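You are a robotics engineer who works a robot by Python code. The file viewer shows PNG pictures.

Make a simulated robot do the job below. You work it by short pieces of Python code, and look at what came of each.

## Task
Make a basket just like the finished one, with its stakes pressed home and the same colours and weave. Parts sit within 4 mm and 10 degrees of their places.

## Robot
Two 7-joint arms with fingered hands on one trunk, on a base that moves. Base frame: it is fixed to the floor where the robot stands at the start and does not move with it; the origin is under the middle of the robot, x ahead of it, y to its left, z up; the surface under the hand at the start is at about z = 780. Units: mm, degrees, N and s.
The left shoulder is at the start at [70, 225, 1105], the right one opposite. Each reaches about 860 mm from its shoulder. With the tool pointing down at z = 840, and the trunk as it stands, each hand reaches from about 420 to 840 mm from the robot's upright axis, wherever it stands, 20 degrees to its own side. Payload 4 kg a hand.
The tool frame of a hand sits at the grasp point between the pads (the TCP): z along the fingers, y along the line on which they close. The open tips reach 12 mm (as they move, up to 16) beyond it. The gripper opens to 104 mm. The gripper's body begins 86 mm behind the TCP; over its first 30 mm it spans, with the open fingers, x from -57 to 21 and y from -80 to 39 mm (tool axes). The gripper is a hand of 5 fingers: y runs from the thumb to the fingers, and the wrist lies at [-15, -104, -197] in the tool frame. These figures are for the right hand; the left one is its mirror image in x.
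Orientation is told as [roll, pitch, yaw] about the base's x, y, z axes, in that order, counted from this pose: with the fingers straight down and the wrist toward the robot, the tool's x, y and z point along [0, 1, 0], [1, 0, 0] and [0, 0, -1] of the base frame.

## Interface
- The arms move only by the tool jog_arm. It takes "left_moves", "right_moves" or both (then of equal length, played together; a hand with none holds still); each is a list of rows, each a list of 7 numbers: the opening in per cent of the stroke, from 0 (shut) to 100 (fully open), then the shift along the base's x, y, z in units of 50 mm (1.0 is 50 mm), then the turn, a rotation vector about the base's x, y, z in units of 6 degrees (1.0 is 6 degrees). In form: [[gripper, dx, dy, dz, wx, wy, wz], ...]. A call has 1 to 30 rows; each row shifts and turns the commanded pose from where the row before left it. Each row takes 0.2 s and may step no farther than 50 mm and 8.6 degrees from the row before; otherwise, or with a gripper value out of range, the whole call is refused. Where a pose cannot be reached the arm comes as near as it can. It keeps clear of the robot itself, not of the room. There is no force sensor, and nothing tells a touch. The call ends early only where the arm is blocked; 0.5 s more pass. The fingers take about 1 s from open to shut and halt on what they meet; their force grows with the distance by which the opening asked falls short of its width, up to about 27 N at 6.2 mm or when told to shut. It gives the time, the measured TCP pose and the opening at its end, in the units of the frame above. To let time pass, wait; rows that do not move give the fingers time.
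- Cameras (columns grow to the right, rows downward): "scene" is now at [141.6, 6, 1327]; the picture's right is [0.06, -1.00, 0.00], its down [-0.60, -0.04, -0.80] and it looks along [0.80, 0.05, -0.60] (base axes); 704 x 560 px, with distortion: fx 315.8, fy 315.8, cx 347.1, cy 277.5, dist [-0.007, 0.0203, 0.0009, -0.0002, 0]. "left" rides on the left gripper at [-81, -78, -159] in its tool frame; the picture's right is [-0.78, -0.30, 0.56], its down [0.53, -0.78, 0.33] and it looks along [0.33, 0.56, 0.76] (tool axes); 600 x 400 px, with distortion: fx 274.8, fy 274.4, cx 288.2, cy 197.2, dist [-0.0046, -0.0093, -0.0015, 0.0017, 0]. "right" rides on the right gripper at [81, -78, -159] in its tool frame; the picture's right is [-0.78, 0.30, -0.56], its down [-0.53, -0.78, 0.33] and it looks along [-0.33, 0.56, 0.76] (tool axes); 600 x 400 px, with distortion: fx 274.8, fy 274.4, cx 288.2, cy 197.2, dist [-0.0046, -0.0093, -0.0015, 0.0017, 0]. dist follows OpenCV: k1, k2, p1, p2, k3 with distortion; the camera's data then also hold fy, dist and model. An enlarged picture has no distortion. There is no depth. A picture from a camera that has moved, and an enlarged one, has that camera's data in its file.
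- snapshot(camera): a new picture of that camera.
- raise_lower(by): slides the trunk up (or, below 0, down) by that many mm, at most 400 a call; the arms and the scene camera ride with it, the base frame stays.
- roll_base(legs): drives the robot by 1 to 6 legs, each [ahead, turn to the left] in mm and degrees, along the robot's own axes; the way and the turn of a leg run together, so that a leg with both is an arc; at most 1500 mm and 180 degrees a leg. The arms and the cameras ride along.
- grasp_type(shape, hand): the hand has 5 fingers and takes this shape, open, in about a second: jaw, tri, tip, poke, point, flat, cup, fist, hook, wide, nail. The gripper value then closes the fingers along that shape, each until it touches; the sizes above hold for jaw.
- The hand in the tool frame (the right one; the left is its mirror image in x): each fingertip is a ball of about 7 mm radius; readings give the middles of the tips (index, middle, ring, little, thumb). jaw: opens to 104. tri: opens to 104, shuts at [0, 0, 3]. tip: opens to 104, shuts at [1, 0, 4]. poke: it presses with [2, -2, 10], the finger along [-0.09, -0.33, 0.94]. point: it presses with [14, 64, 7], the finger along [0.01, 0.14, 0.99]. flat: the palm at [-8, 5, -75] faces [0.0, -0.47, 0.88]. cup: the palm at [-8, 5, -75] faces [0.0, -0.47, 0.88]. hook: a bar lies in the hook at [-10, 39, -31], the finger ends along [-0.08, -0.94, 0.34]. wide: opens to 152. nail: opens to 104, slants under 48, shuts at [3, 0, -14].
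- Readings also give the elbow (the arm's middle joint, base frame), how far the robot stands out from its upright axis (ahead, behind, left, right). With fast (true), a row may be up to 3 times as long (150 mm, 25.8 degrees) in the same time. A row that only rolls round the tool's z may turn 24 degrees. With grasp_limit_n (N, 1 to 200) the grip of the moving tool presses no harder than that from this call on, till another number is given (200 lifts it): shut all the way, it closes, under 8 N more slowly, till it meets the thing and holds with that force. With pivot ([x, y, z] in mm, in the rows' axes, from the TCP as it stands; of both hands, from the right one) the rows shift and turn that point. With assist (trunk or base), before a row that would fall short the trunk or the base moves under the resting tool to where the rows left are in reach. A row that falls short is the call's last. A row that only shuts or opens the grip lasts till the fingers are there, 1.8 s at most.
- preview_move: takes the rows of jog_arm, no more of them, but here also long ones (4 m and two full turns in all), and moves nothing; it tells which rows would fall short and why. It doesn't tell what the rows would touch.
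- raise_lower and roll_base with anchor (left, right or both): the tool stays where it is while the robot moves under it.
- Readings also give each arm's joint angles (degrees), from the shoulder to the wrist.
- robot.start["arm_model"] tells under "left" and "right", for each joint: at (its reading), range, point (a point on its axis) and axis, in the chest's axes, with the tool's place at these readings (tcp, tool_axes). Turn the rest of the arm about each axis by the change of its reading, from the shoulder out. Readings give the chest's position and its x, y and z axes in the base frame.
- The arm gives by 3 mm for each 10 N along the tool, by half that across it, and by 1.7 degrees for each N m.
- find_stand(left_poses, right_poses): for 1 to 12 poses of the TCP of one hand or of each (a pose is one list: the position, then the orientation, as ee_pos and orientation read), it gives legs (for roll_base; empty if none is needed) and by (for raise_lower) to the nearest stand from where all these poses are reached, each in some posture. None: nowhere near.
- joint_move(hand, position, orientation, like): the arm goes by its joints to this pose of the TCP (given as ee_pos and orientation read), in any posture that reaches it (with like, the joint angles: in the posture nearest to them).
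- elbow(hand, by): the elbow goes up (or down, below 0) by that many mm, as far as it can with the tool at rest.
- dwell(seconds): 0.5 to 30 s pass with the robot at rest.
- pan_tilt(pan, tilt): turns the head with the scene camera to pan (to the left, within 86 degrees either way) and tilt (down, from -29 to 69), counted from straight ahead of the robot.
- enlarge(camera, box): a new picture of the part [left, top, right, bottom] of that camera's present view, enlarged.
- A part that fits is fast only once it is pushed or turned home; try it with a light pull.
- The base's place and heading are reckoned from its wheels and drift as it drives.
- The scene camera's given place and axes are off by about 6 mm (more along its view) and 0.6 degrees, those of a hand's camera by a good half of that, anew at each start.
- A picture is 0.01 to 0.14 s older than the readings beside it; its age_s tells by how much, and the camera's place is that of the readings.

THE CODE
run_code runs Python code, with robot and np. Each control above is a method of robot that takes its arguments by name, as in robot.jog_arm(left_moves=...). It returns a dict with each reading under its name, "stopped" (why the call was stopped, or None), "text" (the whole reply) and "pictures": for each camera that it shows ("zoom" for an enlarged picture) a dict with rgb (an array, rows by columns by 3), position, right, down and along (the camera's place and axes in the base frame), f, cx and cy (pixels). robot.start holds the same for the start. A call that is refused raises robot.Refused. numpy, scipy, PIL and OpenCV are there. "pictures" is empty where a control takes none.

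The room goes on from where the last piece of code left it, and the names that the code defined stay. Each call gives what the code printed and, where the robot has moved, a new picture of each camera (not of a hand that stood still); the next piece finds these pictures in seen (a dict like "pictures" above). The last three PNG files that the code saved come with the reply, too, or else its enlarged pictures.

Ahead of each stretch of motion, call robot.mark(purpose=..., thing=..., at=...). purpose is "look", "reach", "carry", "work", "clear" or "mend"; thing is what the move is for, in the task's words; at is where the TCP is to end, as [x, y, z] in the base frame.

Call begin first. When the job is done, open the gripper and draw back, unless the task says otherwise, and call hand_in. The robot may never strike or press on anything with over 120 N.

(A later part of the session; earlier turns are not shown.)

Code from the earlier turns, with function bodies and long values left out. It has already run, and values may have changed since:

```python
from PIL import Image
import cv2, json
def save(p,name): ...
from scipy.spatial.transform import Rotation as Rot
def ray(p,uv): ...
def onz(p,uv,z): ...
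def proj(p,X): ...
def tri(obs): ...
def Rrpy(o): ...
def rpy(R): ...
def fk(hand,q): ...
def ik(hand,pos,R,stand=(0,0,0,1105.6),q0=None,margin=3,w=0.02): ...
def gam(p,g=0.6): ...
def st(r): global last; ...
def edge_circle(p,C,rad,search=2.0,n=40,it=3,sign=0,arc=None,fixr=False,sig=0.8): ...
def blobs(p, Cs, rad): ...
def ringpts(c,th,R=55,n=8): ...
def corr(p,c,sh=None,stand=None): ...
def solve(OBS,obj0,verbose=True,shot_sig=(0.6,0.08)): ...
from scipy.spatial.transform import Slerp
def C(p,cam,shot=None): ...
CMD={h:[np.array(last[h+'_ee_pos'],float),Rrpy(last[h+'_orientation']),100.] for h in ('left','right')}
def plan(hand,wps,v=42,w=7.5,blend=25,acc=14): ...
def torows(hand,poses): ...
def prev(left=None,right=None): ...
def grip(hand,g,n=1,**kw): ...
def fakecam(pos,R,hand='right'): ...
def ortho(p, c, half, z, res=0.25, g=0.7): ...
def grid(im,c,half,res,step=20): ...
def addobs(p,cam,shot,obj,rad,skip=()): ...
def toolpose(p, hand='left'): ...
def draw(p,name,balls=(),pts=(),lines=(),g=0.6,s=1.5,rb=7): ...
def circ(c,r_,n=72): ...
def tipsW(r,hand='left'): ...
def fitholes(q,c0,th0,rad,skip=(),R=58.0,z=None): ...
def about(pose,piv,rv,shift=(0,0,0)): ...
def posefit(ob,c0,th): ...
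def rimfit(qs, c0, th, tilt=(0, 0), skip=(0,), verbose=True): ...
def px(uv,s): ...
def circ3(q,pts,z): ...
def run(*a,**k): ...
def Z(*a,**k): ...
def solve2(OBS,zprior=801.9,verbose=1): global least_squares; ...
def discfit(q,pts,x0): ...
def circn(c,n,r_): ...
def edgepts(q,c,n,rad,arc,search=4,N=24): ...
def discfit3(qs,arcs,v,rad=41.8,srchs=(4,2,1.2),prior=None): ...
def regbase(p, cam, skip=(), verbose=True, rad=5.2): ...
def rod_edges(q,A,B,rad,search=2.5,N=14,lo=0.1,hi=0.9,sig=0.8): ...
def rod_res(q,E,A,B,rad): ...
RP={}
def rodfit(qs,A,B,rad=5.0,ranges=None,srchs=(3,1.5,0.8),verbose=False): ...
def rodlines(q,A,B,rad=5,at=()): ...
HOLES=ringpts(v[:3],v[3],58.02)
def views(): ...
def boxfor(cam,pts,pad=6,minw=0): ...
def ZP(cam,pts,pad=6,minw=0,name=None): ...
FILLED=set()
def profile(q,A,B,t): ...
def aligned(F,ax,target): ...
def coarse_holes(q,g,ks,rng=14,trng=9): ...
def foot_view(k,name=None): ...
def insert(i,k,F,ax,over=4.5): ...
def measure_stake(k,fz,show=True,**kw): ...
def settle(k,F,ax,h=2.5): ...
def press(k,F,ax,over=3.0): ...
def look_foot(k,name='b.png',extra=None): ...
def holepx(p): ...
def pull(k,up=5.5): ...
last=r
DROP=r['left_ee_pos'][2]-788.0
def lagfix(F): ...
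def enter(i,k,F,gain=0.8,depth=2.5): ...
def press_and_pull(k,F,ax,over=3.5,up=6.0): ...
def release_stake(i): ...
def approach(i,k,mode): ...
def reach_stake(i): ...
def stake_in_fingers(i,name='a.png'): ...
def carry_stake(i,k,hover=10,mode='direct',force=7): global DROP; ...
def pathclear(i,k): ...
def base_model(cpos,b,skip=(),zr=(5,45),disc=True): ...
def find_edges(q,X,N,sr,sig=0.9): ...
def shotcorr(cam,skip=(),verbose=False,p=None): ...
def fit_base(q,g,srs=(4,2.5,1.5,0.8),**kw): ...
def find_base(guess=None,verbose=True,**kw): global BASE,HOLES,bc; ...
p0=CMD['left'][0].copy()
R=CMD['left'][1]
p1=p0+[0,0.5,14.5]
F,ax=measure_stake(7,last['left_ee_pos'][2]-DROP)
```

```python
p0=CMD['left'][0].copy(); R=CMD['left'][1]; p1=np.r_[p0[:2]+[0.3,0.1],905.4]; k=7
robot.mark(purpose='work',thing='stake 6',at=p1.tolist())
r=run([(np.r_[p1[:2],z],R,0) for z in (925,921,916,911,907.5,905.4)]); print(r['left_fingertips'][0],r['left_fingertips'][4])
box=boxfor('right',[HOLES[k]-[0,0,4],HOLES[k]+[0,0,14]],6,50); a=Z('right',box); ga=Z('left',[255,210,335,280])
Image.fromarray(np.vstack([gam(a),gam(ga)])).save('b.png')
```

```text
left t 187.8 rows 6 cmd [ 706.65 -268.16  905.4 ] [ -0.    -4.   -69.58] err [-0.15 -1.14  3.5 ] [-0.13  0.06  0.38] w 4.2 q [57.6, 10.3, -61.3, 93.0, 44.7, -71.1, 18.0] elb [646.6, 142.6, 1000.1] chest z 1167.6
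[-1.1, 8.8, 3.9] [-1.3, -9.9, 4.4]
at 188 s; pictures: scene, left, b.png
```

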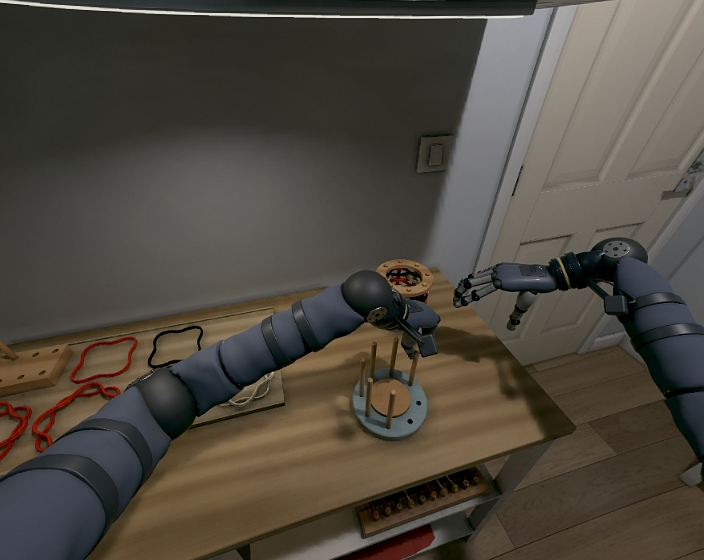

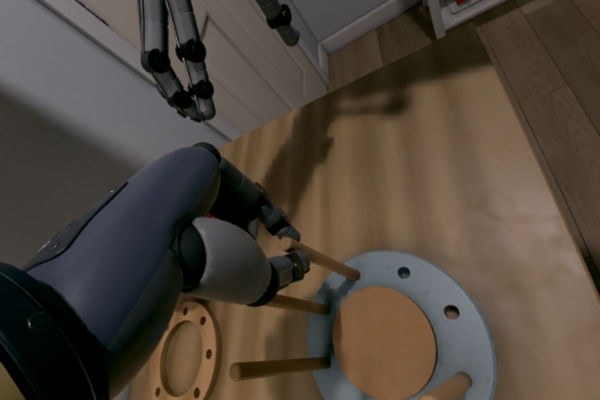

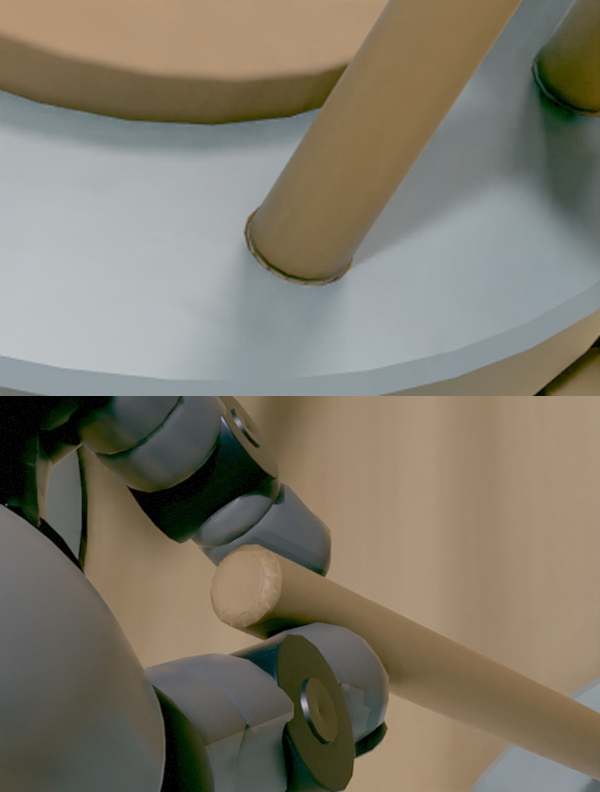

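```python
pull(7,8.0); b=Z('right',box); gb=Z('left',[255,210,335,280])
Image.fromarray(np.vstack([np.hstack([gam(a),gam(b)]),np.hstack([gam(ga),gam(gb)])])).save('b.png')
```

```text
left t 188.5 rows 2 cmd [ 706.65 -268.16  913.4 ] [ -0.    -4.   -69.58] err [ 0.15 -1.14 -3.5 ] [0.3  0.33 0.37] w 4.2 q [58.0, 10.2, -61.2, 93.2, 45.1, -72.0, 18.2] elb [654.8, 136.9, 1003.0] chest z 1167.0
[[-1.1, 8.8, 3.9], [7.9, -1.6, -58.8]] [-1.3, -9.9, 4.4]
at 188 s; pictures: scene, b.png
```

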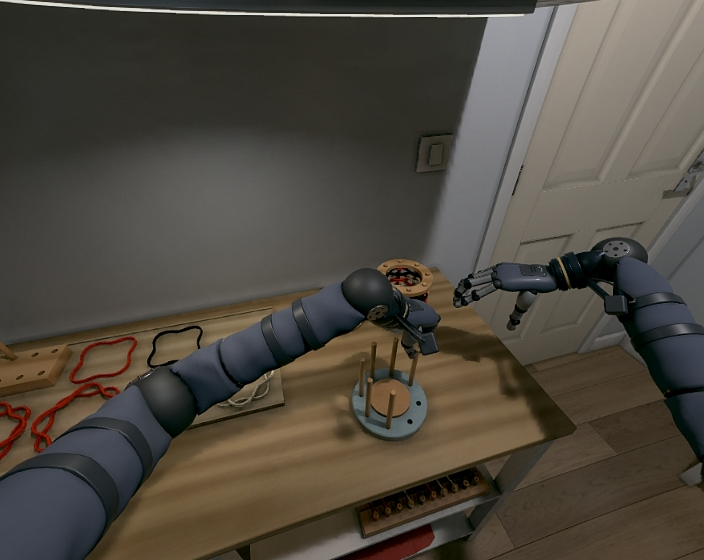

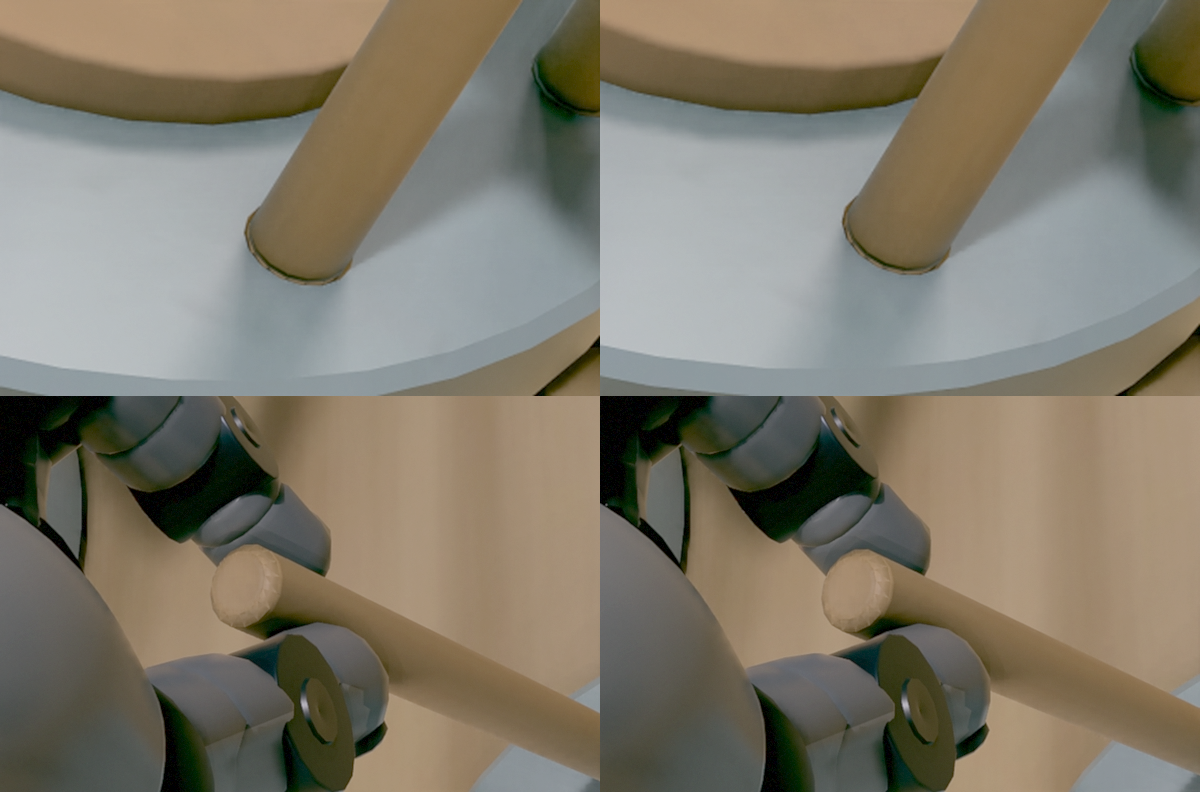

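```python
FILLED.add(7); release_stake(5); reach_stake(6); ADJ=stake_in_fingers(6); q=find_base()
```

```text
left t 195.9 rows 26 cmd [993.59 550.29 910.5 ] [ 0. -4. 25.] err [0.01 0.21 0.8 ] [-0.13  0.05  0.39] w 23.9 q [49.5, 65.6, -28.6, 44.4, 51.7, -54.8, 16.6] elb [584.2, 435.5, 1087.8] chest z 1167.0
[0.1, 21.3, 4.1] [0.1, -20.9, 2.9]
stake top - pinch point [-0.87 -0.43  0.  ] in tool [-0.01 -0.96 -0.06] 0.07 TCP z 911.1
base [ 684.9  -214.91  -24.31] inliers (np.int64(120), 134, np.float64(0.094)) moved [  4.19 -22.4  -11.16]
at 196 s; pictures: scene, left, a.png
```

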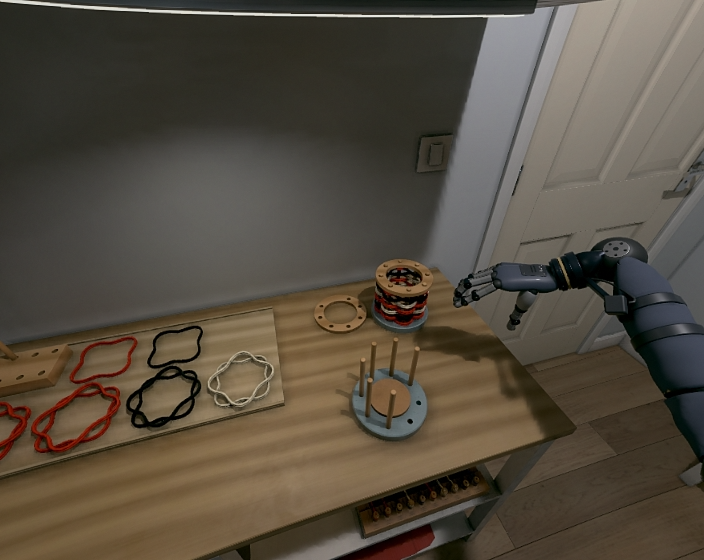

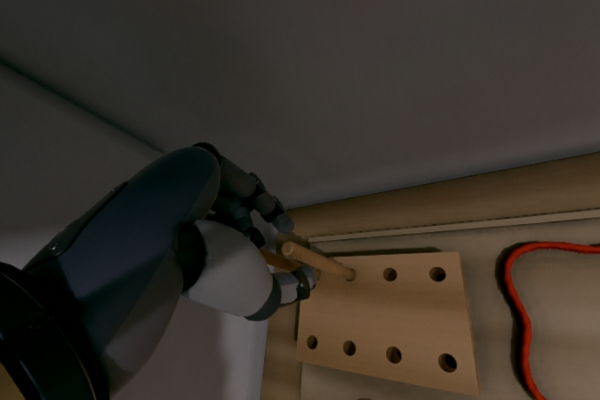

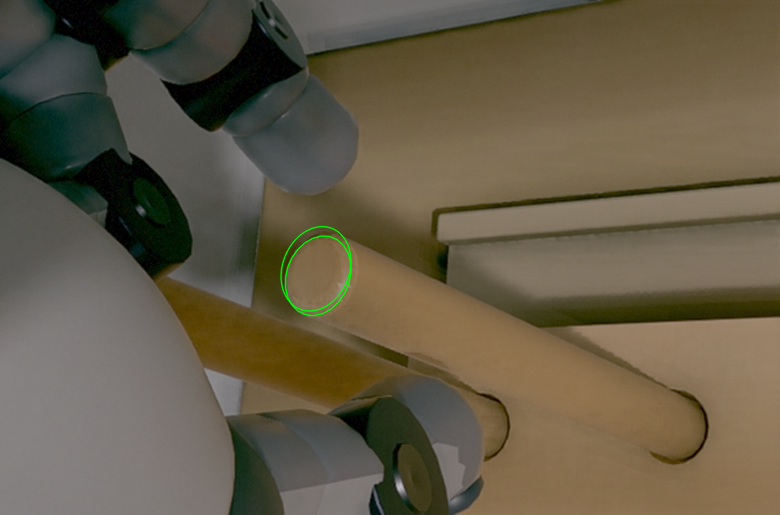

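```python
ADJ=ADJ*0
fz=carry_stake(6,5,hover=7,mode='over'); print(fz-801.92); F,ax=measure_stake(5,fz); print(lagfix(F)-HOLES[5])
Z('left',[255,210,335,280],'b.png')
```

```text
left t 197.4 rows 1 cmd [993.59 550.29 910.5 ] [ 0. -4. 25.] err [0.01 0.21 0.9 ] [-0.13  0.05  0.39] w 5.0 q [49.5, 65.6, -28.6, 44.4, 51.7, -54.8, 16.6] elb [583.4, 430.4, 1086.2] chest z 1167.0
left t 204.9 rows 33 cmd [ 630.96 -236.02  932.32] [  0.    -4.   -69.31] err [ 0.94  0.02 -0.62] [-0.27  0.43  0.08] w 3.1 q [58.8, 15.0, -66.0, 111.5, 43.2, -78.3, 32.5] elb [658.6, 164.9, 1006.2] chest z 1166.8
[-1.8, 10.1, 4.1] [-0.7, -10.7, 4.4]
6.380000000000109
foot-hole [ 2.91 10.84  6.41] tilt [ -3.06 -13.76] 0.356 lines [[5.0, 0.5], [17.7, 0.1], [5.0, 0.6]]
[ 2.73 10.53  6.97]
at 205 s; pictures: scene, left, a.png, b.png
```

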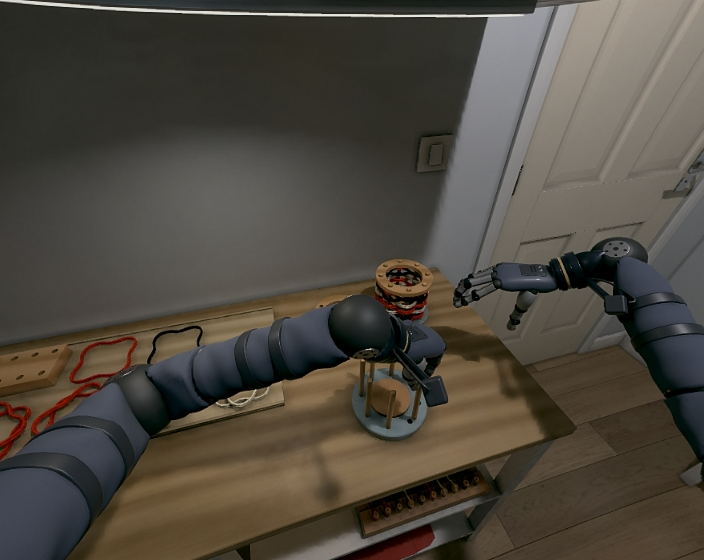

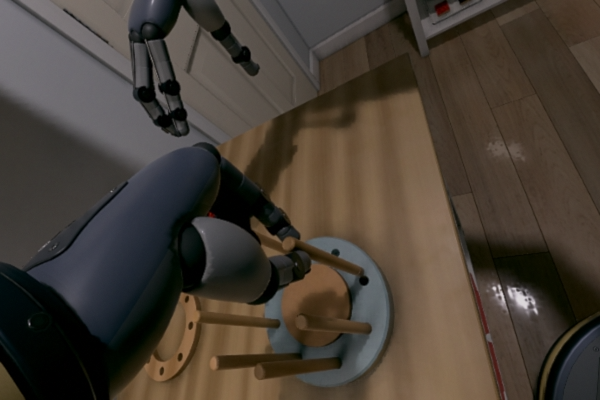

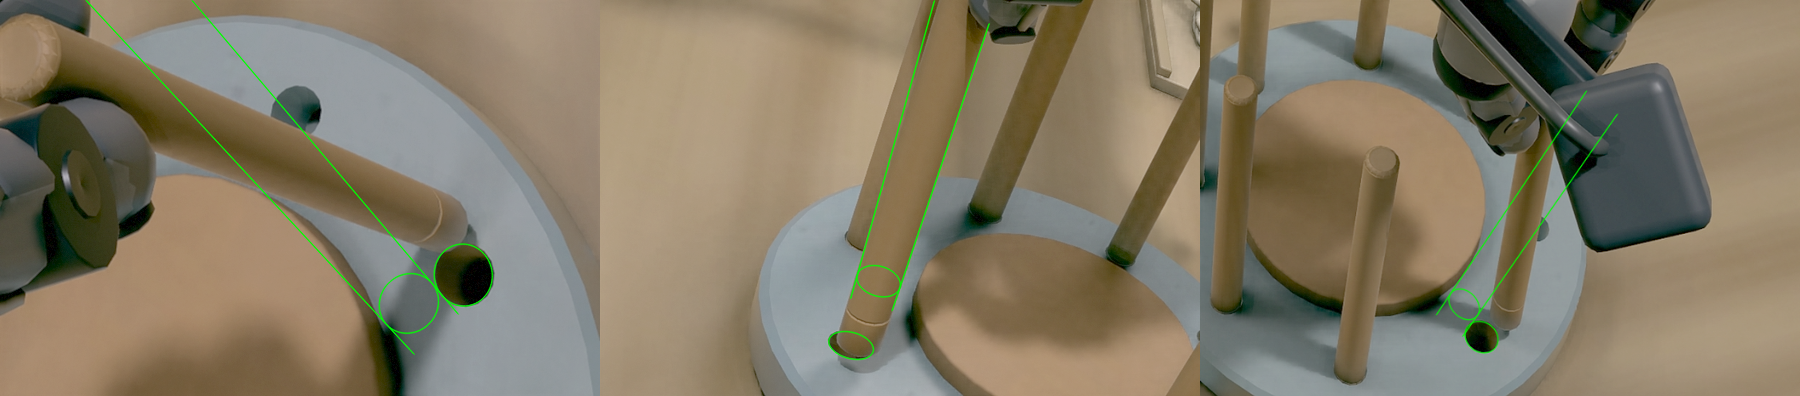

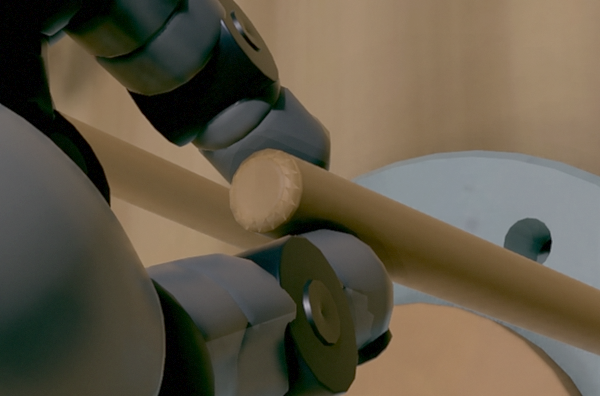

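```python
F,ax=measure_stake(5,fz,A0=HOLES[5][:2]+[2,-6.5]); print(lagfix(F)-HOLES[5])
```

```text
foot-hole [ 0.33 -7.54  7.38] tilt [-0.8  2.7] 0.099 lines [[13.0, 2.4], [14.0, 3.6], [14.1, 3.4]]
[ 0.16 -7.85  7.94]
at 205 s; pictures: a.png
```

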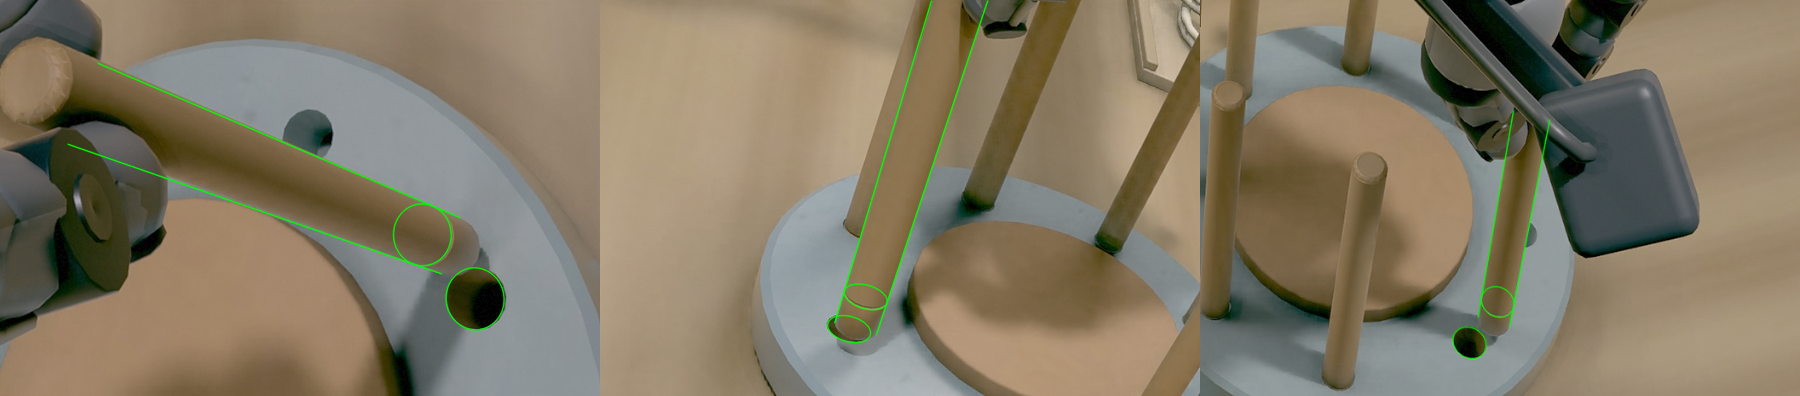

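```python
Fl=lagfix(F); rv=np.cross(ax,[0,0,1])*0.7
p,R=about(CMD['left'],Fl,np.degrees(rv),HOLES[5]+[0,0,5.8]-Fl); m=(p+CMD['left'][0])/2; Rm=Slerp([0,1],Rot.from_matrix([CMD['left'][1],R]))(0.5).as_matrix()
run([(m,Rm,0),(p,R,0)])
F,ax=measure_stake(5,HOLES[5][2]+5.5); print(last['left_ee_pos'][2]-DROP-801.92, lagfix(F)-HOLES[5])
```

```text
left t 205.5 rows 2 cmd [ 631.99 -232.22  930.34] [  0.15  -2.04 -69.32] err [ 0.11 -1.08 -1.44] [-0.11  0.11  0.11] w 3.1 q [59.5, 14.5, -66.3, 110.6, 44.4, -79.8, 32.2] elb [659.3, 160.9, 1011.7] chest z 1166.8
foot-hole [ 0.13 -0.89  5.1 ] tilt [-0.42  0.61] 0.108 lines [[12.9, 2.1], [12.6, 3.3], [12.5, 3.5]]
3.580000000000041 [ 0.37 -0.65  6.07]
at 205 s; pictures: scene, a.png
```

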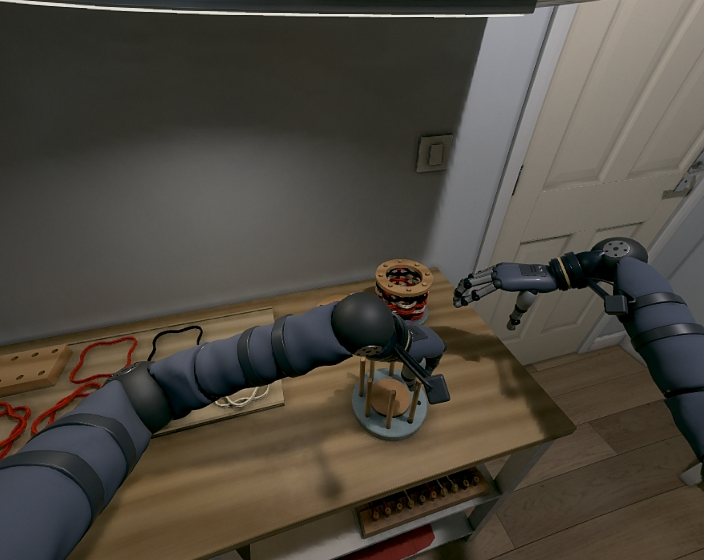

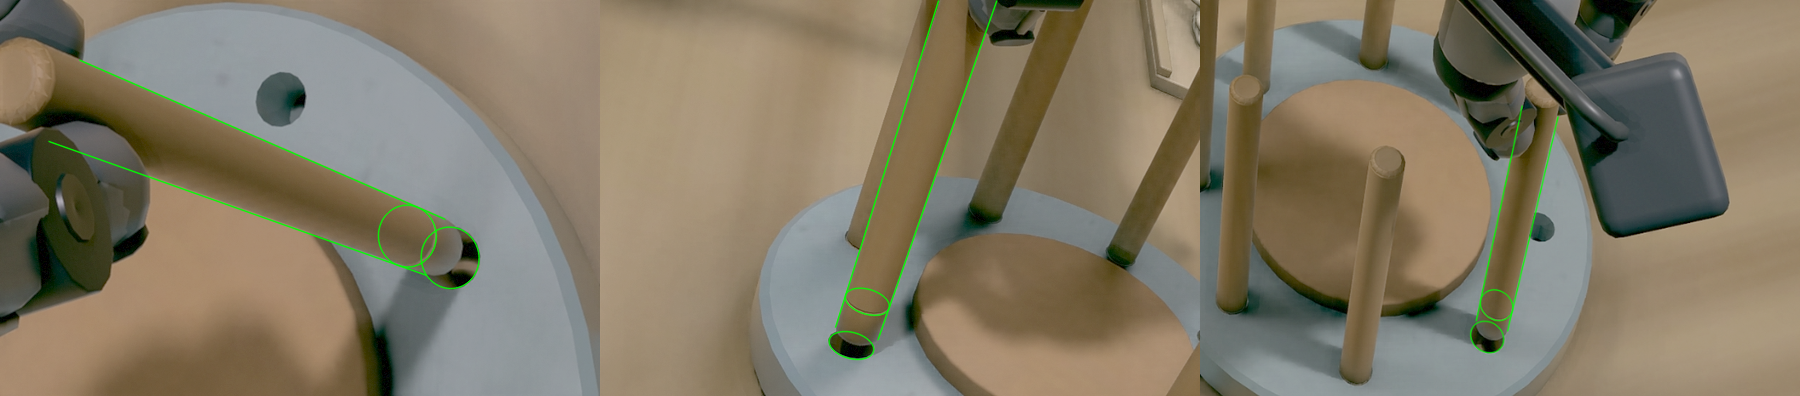

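```python
F,ax=enter(6,5,lagfix(F)-[0.1,0.3,0.6],gain=0.9,depth=2.8); print(last['left_fingertips'][0],last['left_fingertips'][4])
```

```text
left t 206.5 rows 4 cmd [ 631.74 -231.37  922.07] [  0.15  -2.04 -69.32] err [ 0.96 -1.93 -1.27] [-0.11  0.11  0.11] w 3.8 q [58.6, 14.8, -66.8, 110.6, 43.5, -79.0, 32.1] elb [655.5, 164.0, 1004.4] chest z 1166.8
foot-hole [ 0.12  0.55 -3.3 ] tilt [-0.57  0.33] 0.093 lines [[12.2, 2.3], [12.5, 3.4], [12.7, 3.2]]
[-1.8, 10.1, 4.1] [-0.3, -9.9, 2.3]
at 207 s; pictures: scene, left, a.png
```

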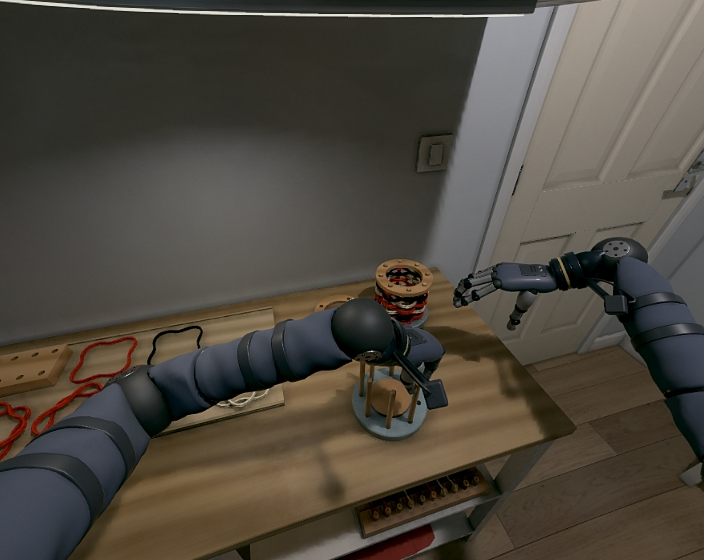

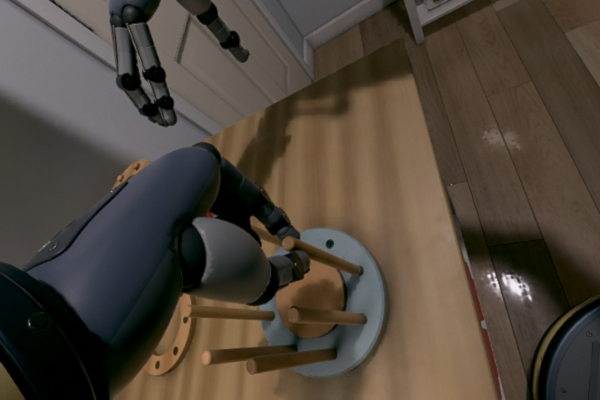

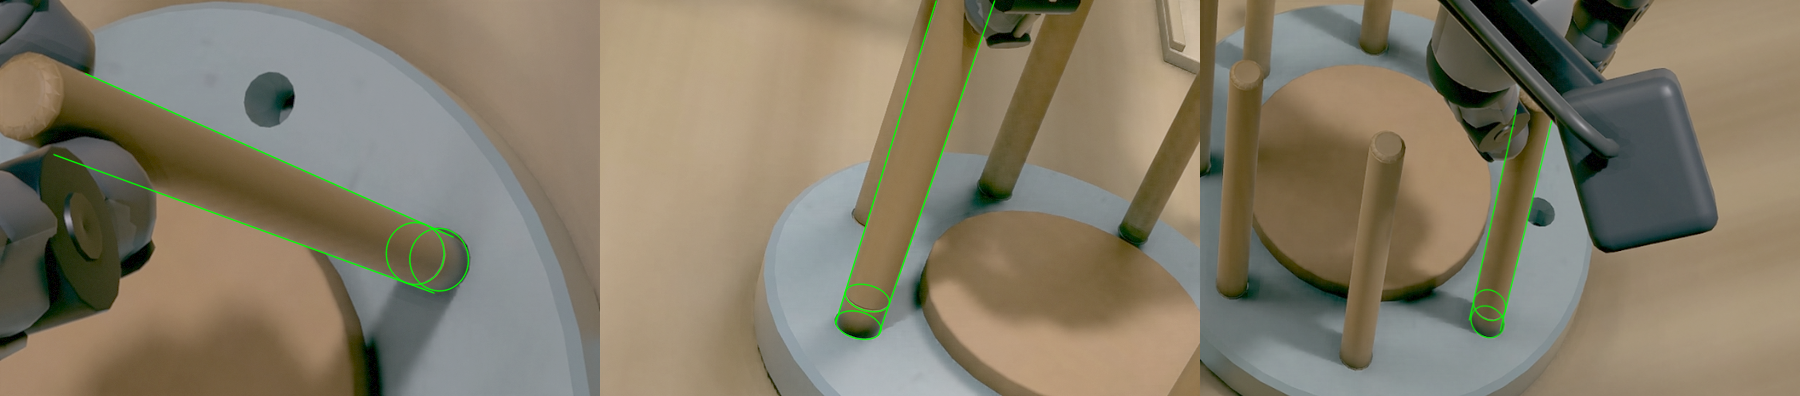

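```python
press_and_pull(5,F,ax,over=5.3,up=7.5)
```

```text
left t 208.0 rows 5 cmd [ 632.33 -232.07  906.07] [  0.15  -2.04 -69.32] err [ 0.97 -0.43  0.43] [-0.21  0.08  0.01] w 4.7 q [57.2, 15.2, -67.6, 109.9, 42.0, -77.2, 31.6] elb [650.3, 168.9, 998.7] chest z 1166.9
[[-1.8, 10.1, 4.1], [7.7, -3.4, -55.8]] [0.6, -9.4, 2.3]
left t 208.9 rows 2 cmd [ 632.33 -232.07  913.57] [  0.15  -2.04 -69.32] err [ 0.77 -0.53 -3.97] [0.2  0.13 0.02] w 4.2 q [57.5, 15.0, -67.4, 110.1, 42.4, -78.0, 31.7] elb [655.5, 162.3, 1001.4] chest z 1166.7
[[-1.8, 10.1, 4.1], [7.6, -2.6, -58.1]] [0.6, -9.4, 2.3]
at 209 s; pictures: scene, left, b.png
```

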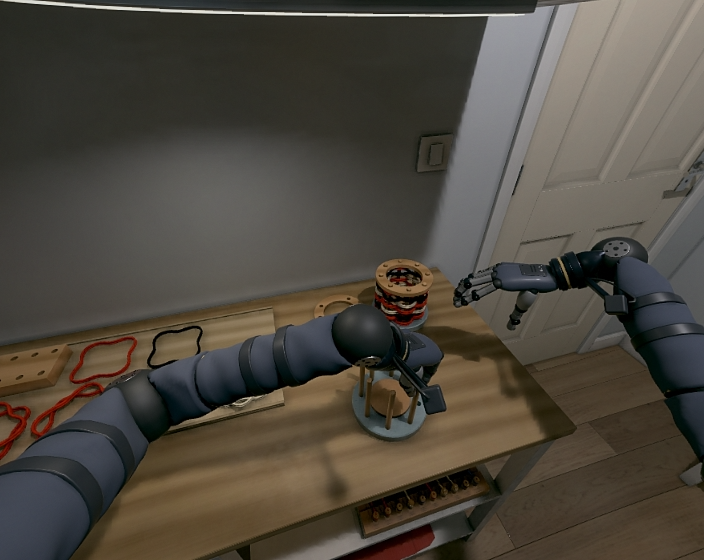

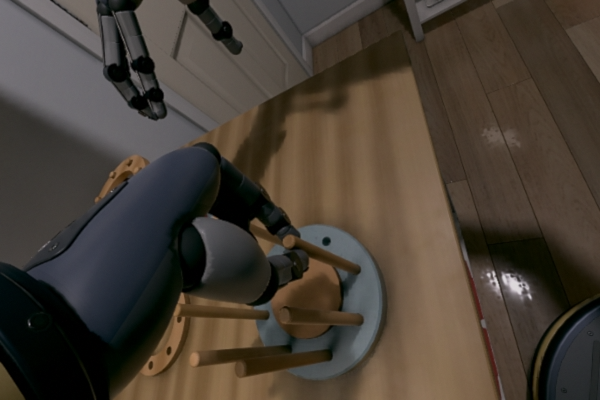

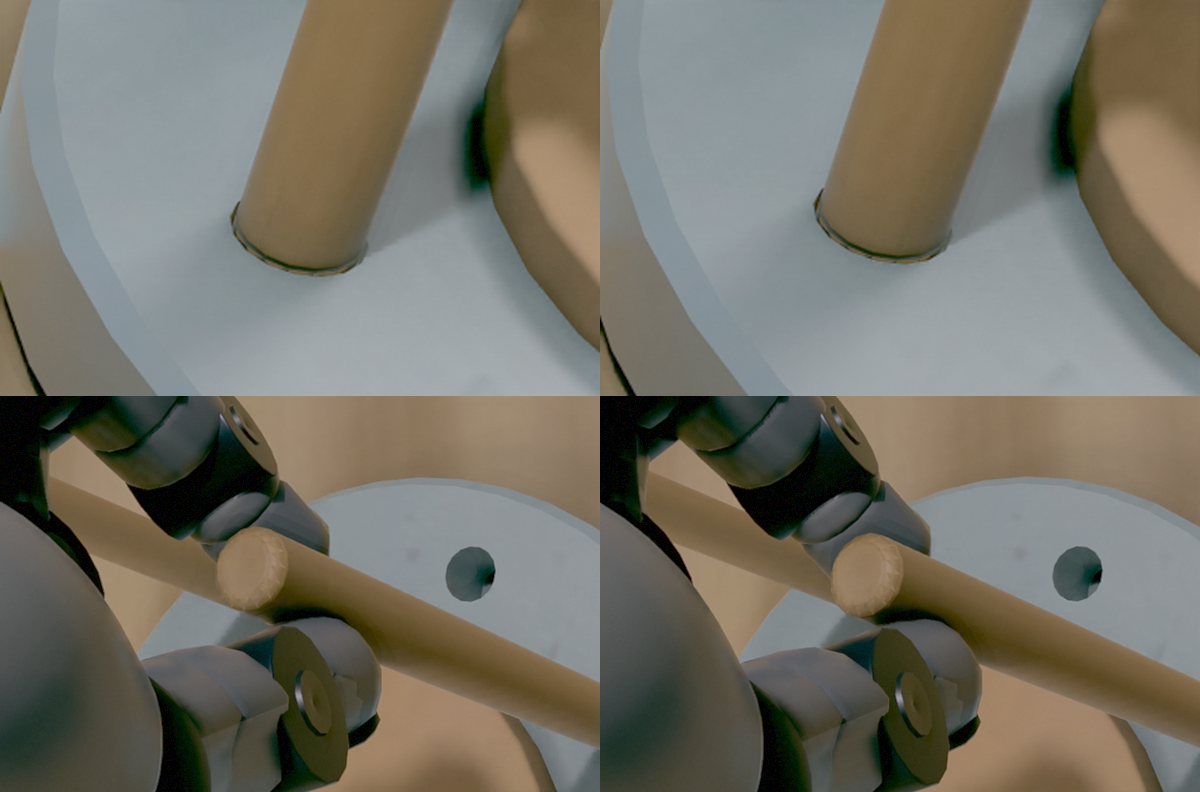

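```python
PP=np.array([0.2,-0.7,3.5])
release_stake(6); reach_stake(7); ADJ=stake_in_fingers(7); q=find_base()
```

```text
left t 216.5 rows 27 cmd [993.71 586.05 910.5 ] [ 0. -6. 28.] err [-0.61 -1.75 -2.9 ] [-0.35 -0.19  0.26] w 26.1 q [53.3, 66.2, -34.5, 37.6, 55.0, -49.3, 15.1] elb [584.7, 432.7, 1096.0] chest z 1166.5
[0.8, 20.8, 4.0] [-0.2, -21.0, 2.8]
stake top - pinch point [-0.79  1.17  0.  ] in tool [ 1.41 -0.14 -0.03] 0.1 TCP z 909.5
base [ 684.45 -214.43  -24.84] inliers (np.int64(115), 130, np.float64(0.112)) moved [  3.75 -21.92 -11.69]
at 217 s; pictures: scene, left, a.png
```

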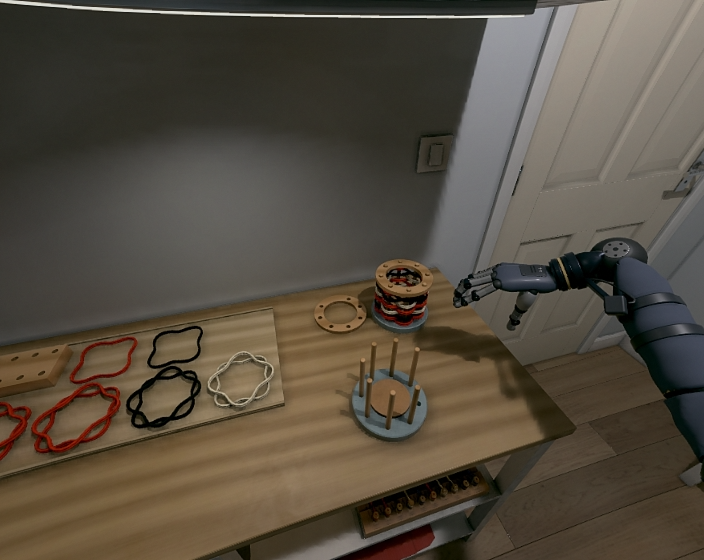

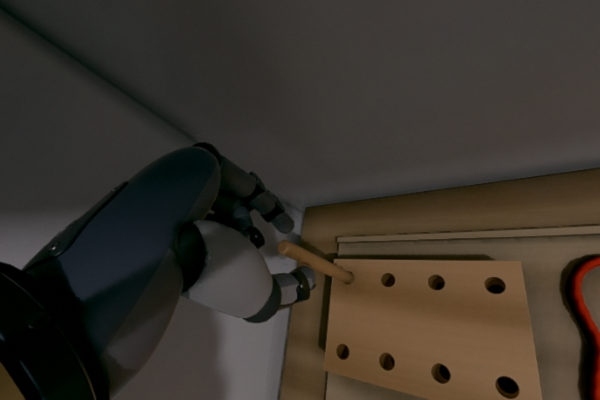

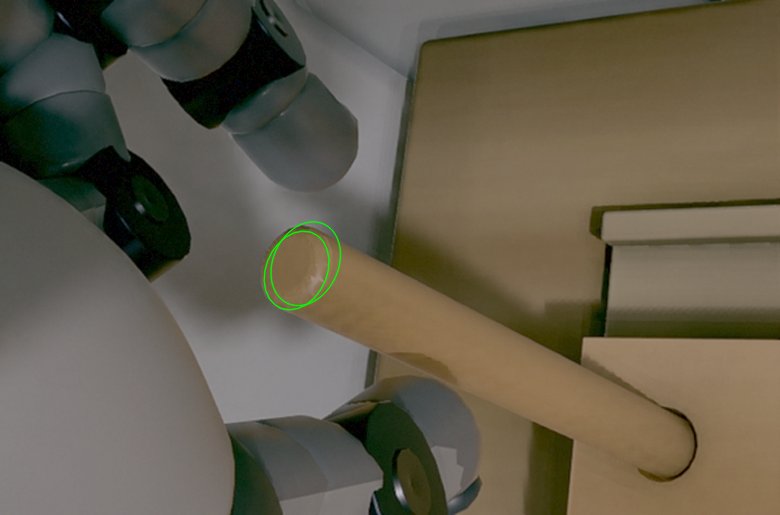

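```python
ADJ=ADJ*0.7; last['left_ee_pos'][2]=909.5
fz=carry_stake(7,6,hover=7.5,mode='over'); print(fz-801.92)
def measure_any(k,fz):
    import io,contextlib
    for d in [(0,0),(0,-5),(0,5),(5,0),(-5,0),(4,-8)]:
        with contextlib.redirect_stdout(io.StringIO()) as s: F,ax=measure_stake(k,fz,A0=HOLES[k][:2]+d)
        if float(s.getvalue().split('lines')[0].split()[-1])<0.17 and np.degrees(np.hypot(*ax[:2]))<6: break
    print(s.getvalue()); return F,ax
F,ax=measure_any(6,fz); print(lagfix(F)-HOLES[6])
Z('left',[255,210,335,280],'b.png')
```

```text
left t 218.2 rows 2 cmd [993.15 586.87 910.5 ] [ 0. -6. 28.] err [ 0.05 -2.17 -2.1 ] [-0.22 -0.23  0.27] w 5.1 q [53.2, 66.3, -34.4, 37.5, 55.1, -49.2, 14.9] elb [583.5, 433.3, 1092.4] chest z 1166.4
left t 225.8 rows 34 cmd [ 660.13 -267.8   929.82] [  0.    -6.   -69.84] err [ 1.97 -1.8  -1.42] [0.06 0.13 0.33] w 4.6 q [61.1, 12.1, -67.1, 102.4, 43.7, -72.0, 29.0] elb [660.2, 145.3, 1016.0] chest z 1166.2
[-1.5, 8.9, 4.0] [-1.2, -10.5, 2.8]
6.080000000000041
foot-hole [-1.77 -1.81  5.48] tilt [ 1.08 -0.55] 0.092 lines [[12.0, 2.9], [13.5, 3.7], [12.4, 4.1]]

[-2.46 -1.21  6.44]
at 226 s; pictures: scene, left, a.png, b.png
```

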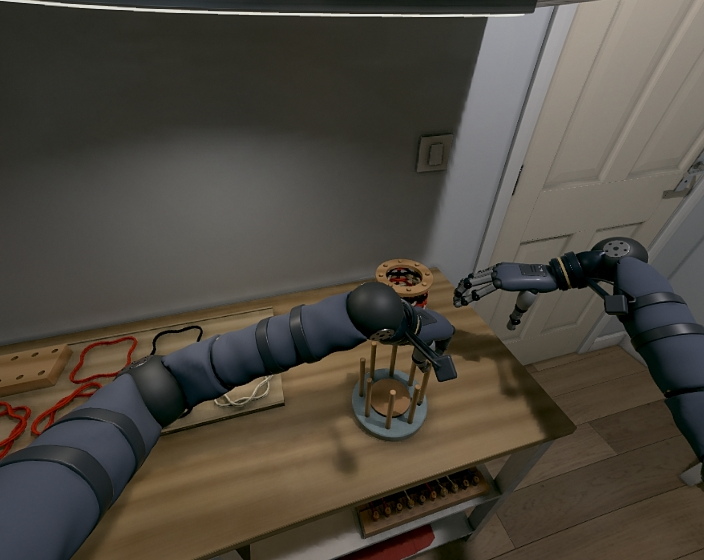

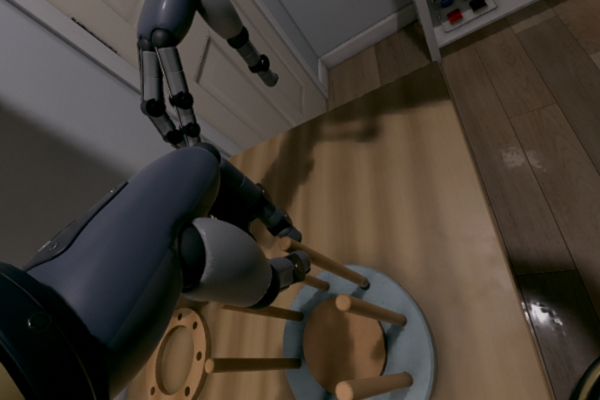

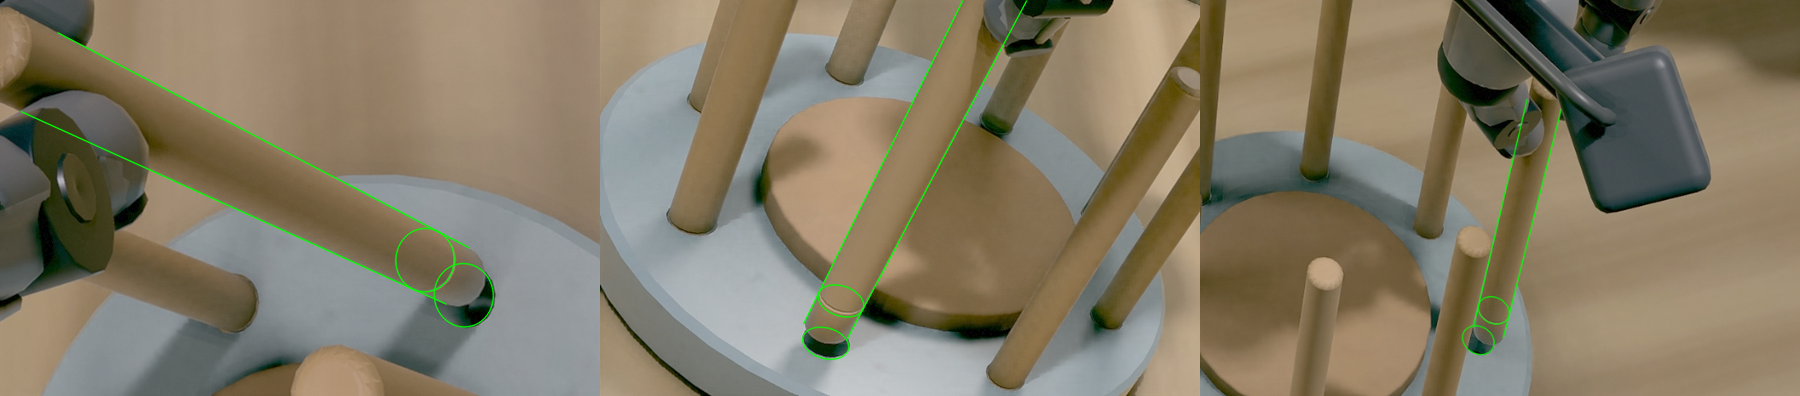

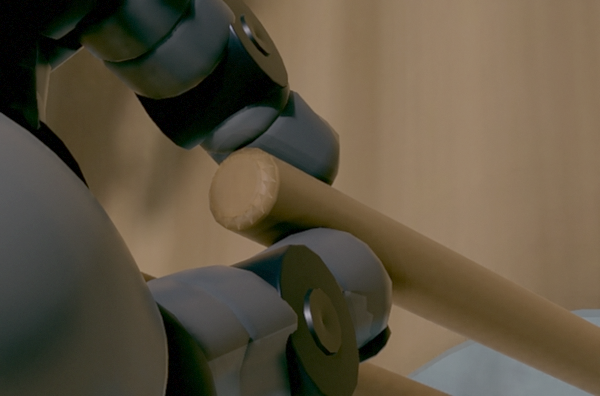

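```python
F,ax=enter(7,6,HOLES[6]+[-2.0,-1.6,6.0],gain=0.95,depth=2.8); print(last['left_fingertips'][0],last['left_fingertips'][4])
```

```text
left t 227.0 rows 4 cmd [ 662.03 -266.28  921.02] [  0.    -6.   -69.84] err [ 2.07 -1.92 -2.42] [0.06 0.13 0.33] w 4.6 q [60.2, 12.5, -67.5, 102.0, 43.1, -71.0, 28.6] elb [660.1, 150.3, 1011.2] chest z 1166.2
foot-hole [ 0.11 -0.49 -3.2 ] tilt [ 0.93 -0.79] 0.068 lines [[11.9, 2.6], [13.4, 3.2], [12.6, 3.6]]
[-1.5, 8.9, 4.0] [-1.2, -10.5, 2.8]
at 227 s; pictures: scene, left, a.png
```

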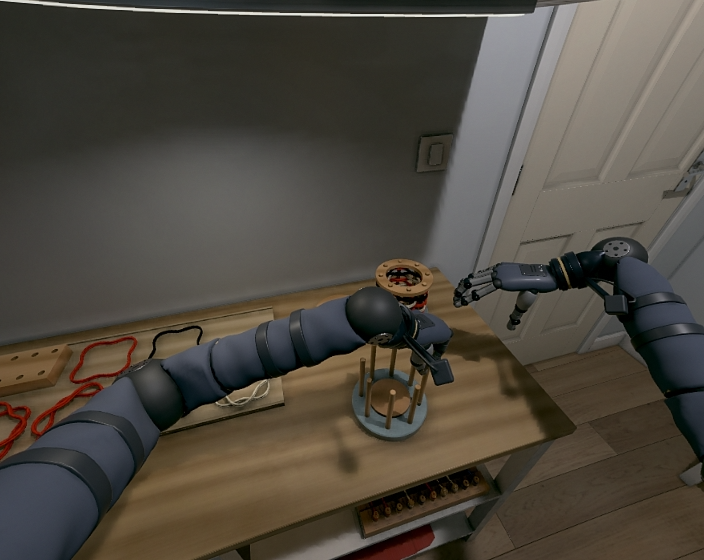

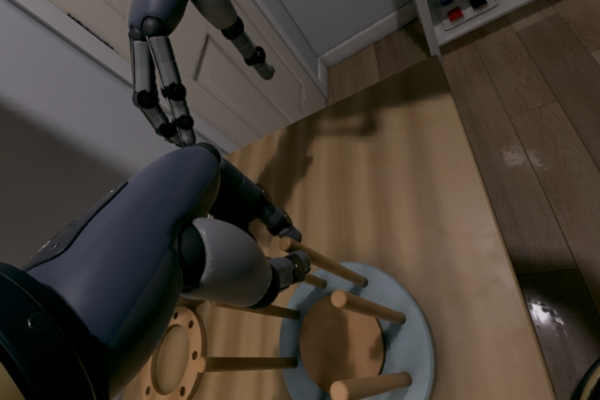

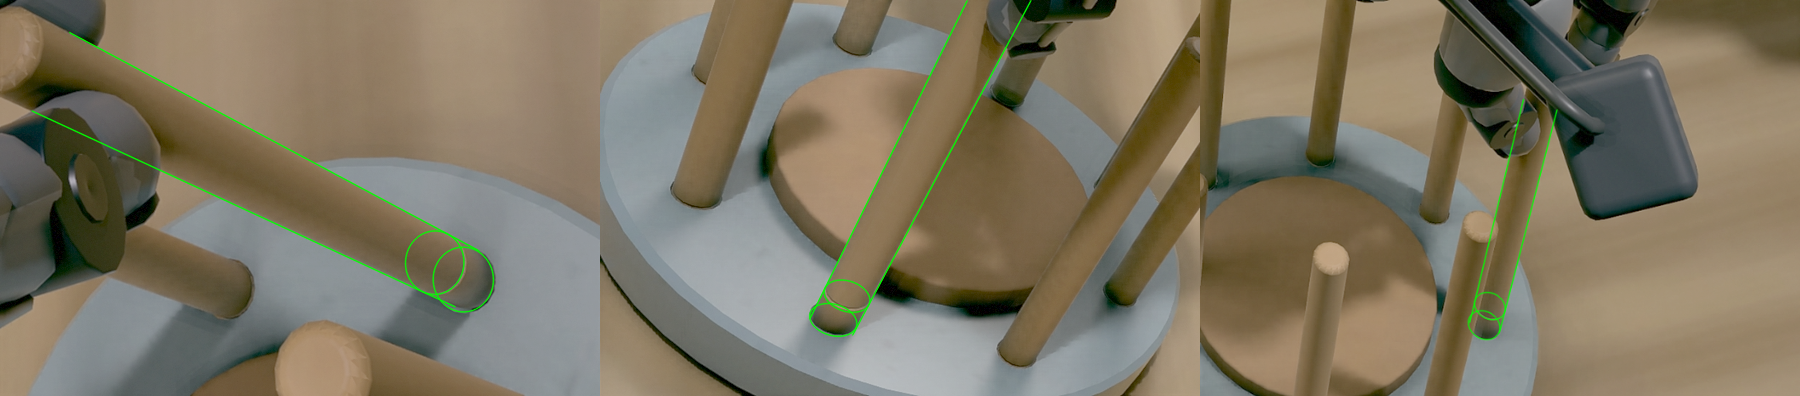

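```python
press_and_pull(6,F,ax,over=5.0,up=7.5)
```

```text
left t 228.3 rows 5 cmd [ 660.89 -265.07  905.22] [  0.    -6.   -69.84] err [ 0.81 -2.33  2.78] [-0.09 -0.03  0.24] w 5.3 q [58.7, 13.0, -68.2, 102.1, 41.7, -69.6, 28.5] elb [654.2, 154.2, 1002.0] chest z 1167.8
[[-1.4, 8.4, 3.4], [8.6, -2.2, -59.8]] [-1.2, -10.5, 2.8]
left t 228.9 rows 2 cmd [ 660.89 -265.07  912.72] [  0.    -6.   -69.84] err [ 1.41 -1.63 -3.42] [0.12 0.26 0.22] w 5.1 q [59.0, 13.0, -68.0, 102.3, 42.2, -70.3, 28.6] elb [653.4, 151.9, 1007.8] chest z 1166.9
[[-1.2, 9.1, 4.6], [8.6, -2.2, -59.8]] [-1.2, -10.5, 2.8]
at 229 s; pictures: scene, left, b.png
```

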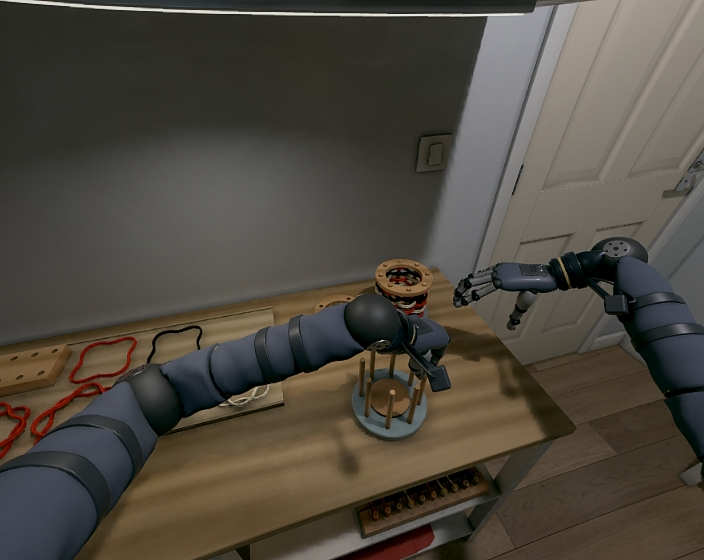

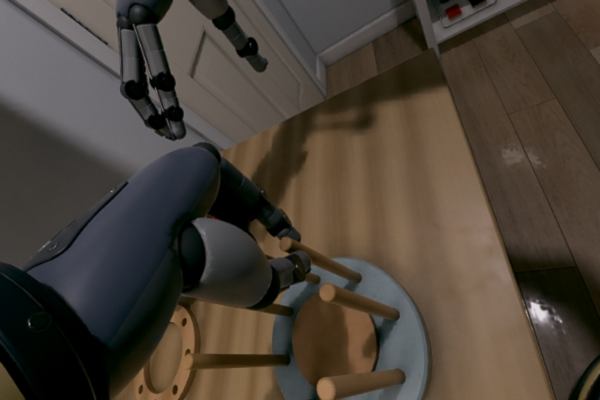

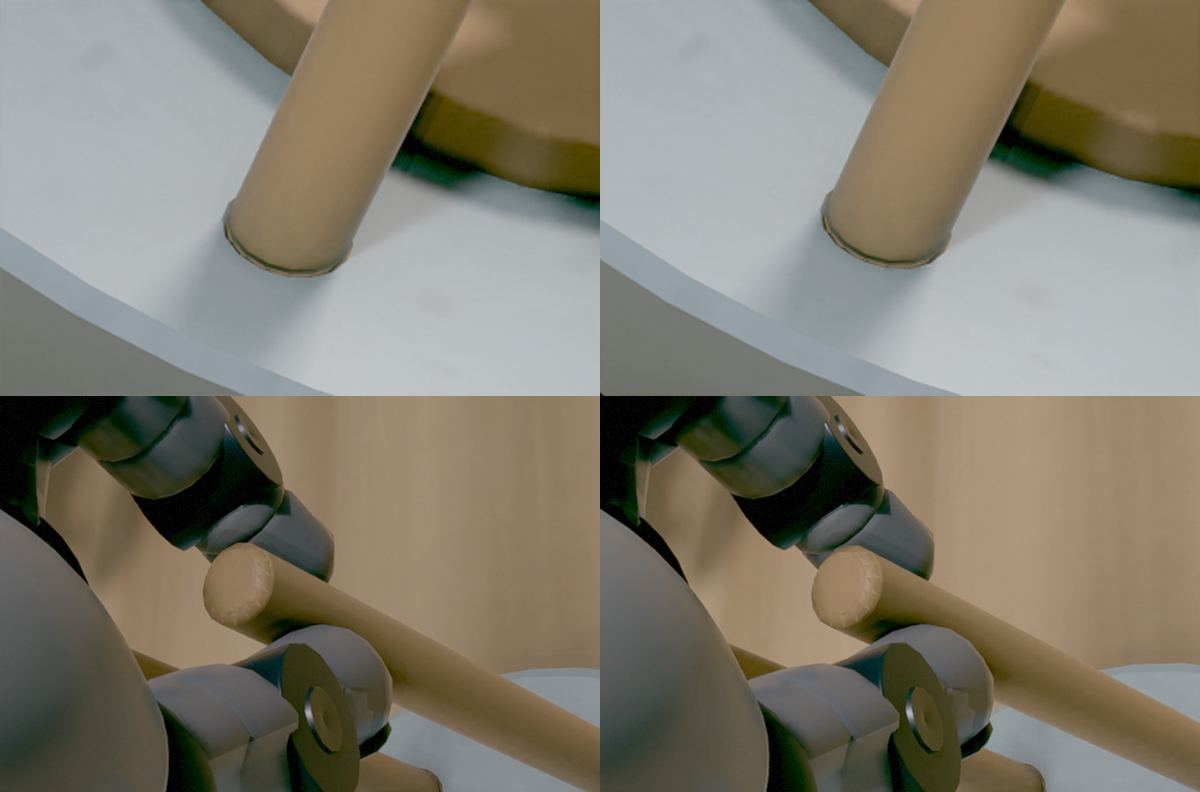

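```python
print({k:(v['rgb'].shape,np.round(v['position'],1).tolist(),round(v['f'])) for k,v in RP.items()})
im=[cv2.resize(gam(RP[k]),(704,int(704*RP[k]['rgb'].shape[0]/RP[k]['rgb'].shape[1]))) for k in RP]
h=max(i.shape[0] for i in im); im=[np.pad(i,((0,h-i.shape[0]),(0,0),(0,0))) for i in im]
Image.fromarray(np.vstack([np.hstack(im[:3]),np.hstack(im[3:6])])).save('a.png')
ZP('right',[[930,-340,790],[930,-340,920],[860,-340,850],[1000,-340,850]],10,0,'b.png')
```

```text
{'red3': ((563, 704, 3), [365.8, -37.9, 1389.3], 2366), 'black3': ((563, 704, 3), [365.8, -37.9, 1389.3], 2466), 'black': ((563, 704, 3), [365.8, -37.9, 1389.3], 2116), 'white': ((563, 704, 3), [365.8, -37.9, 1389.3], 2339), 'red2': ((563, 704, 3), [365.8, -37.9, 1389.3], 1887), 'red3L': ((396, 600, 3), [873.3, 375.6, 1092.3], 624)}
at 229 s; pictures: b.png
```

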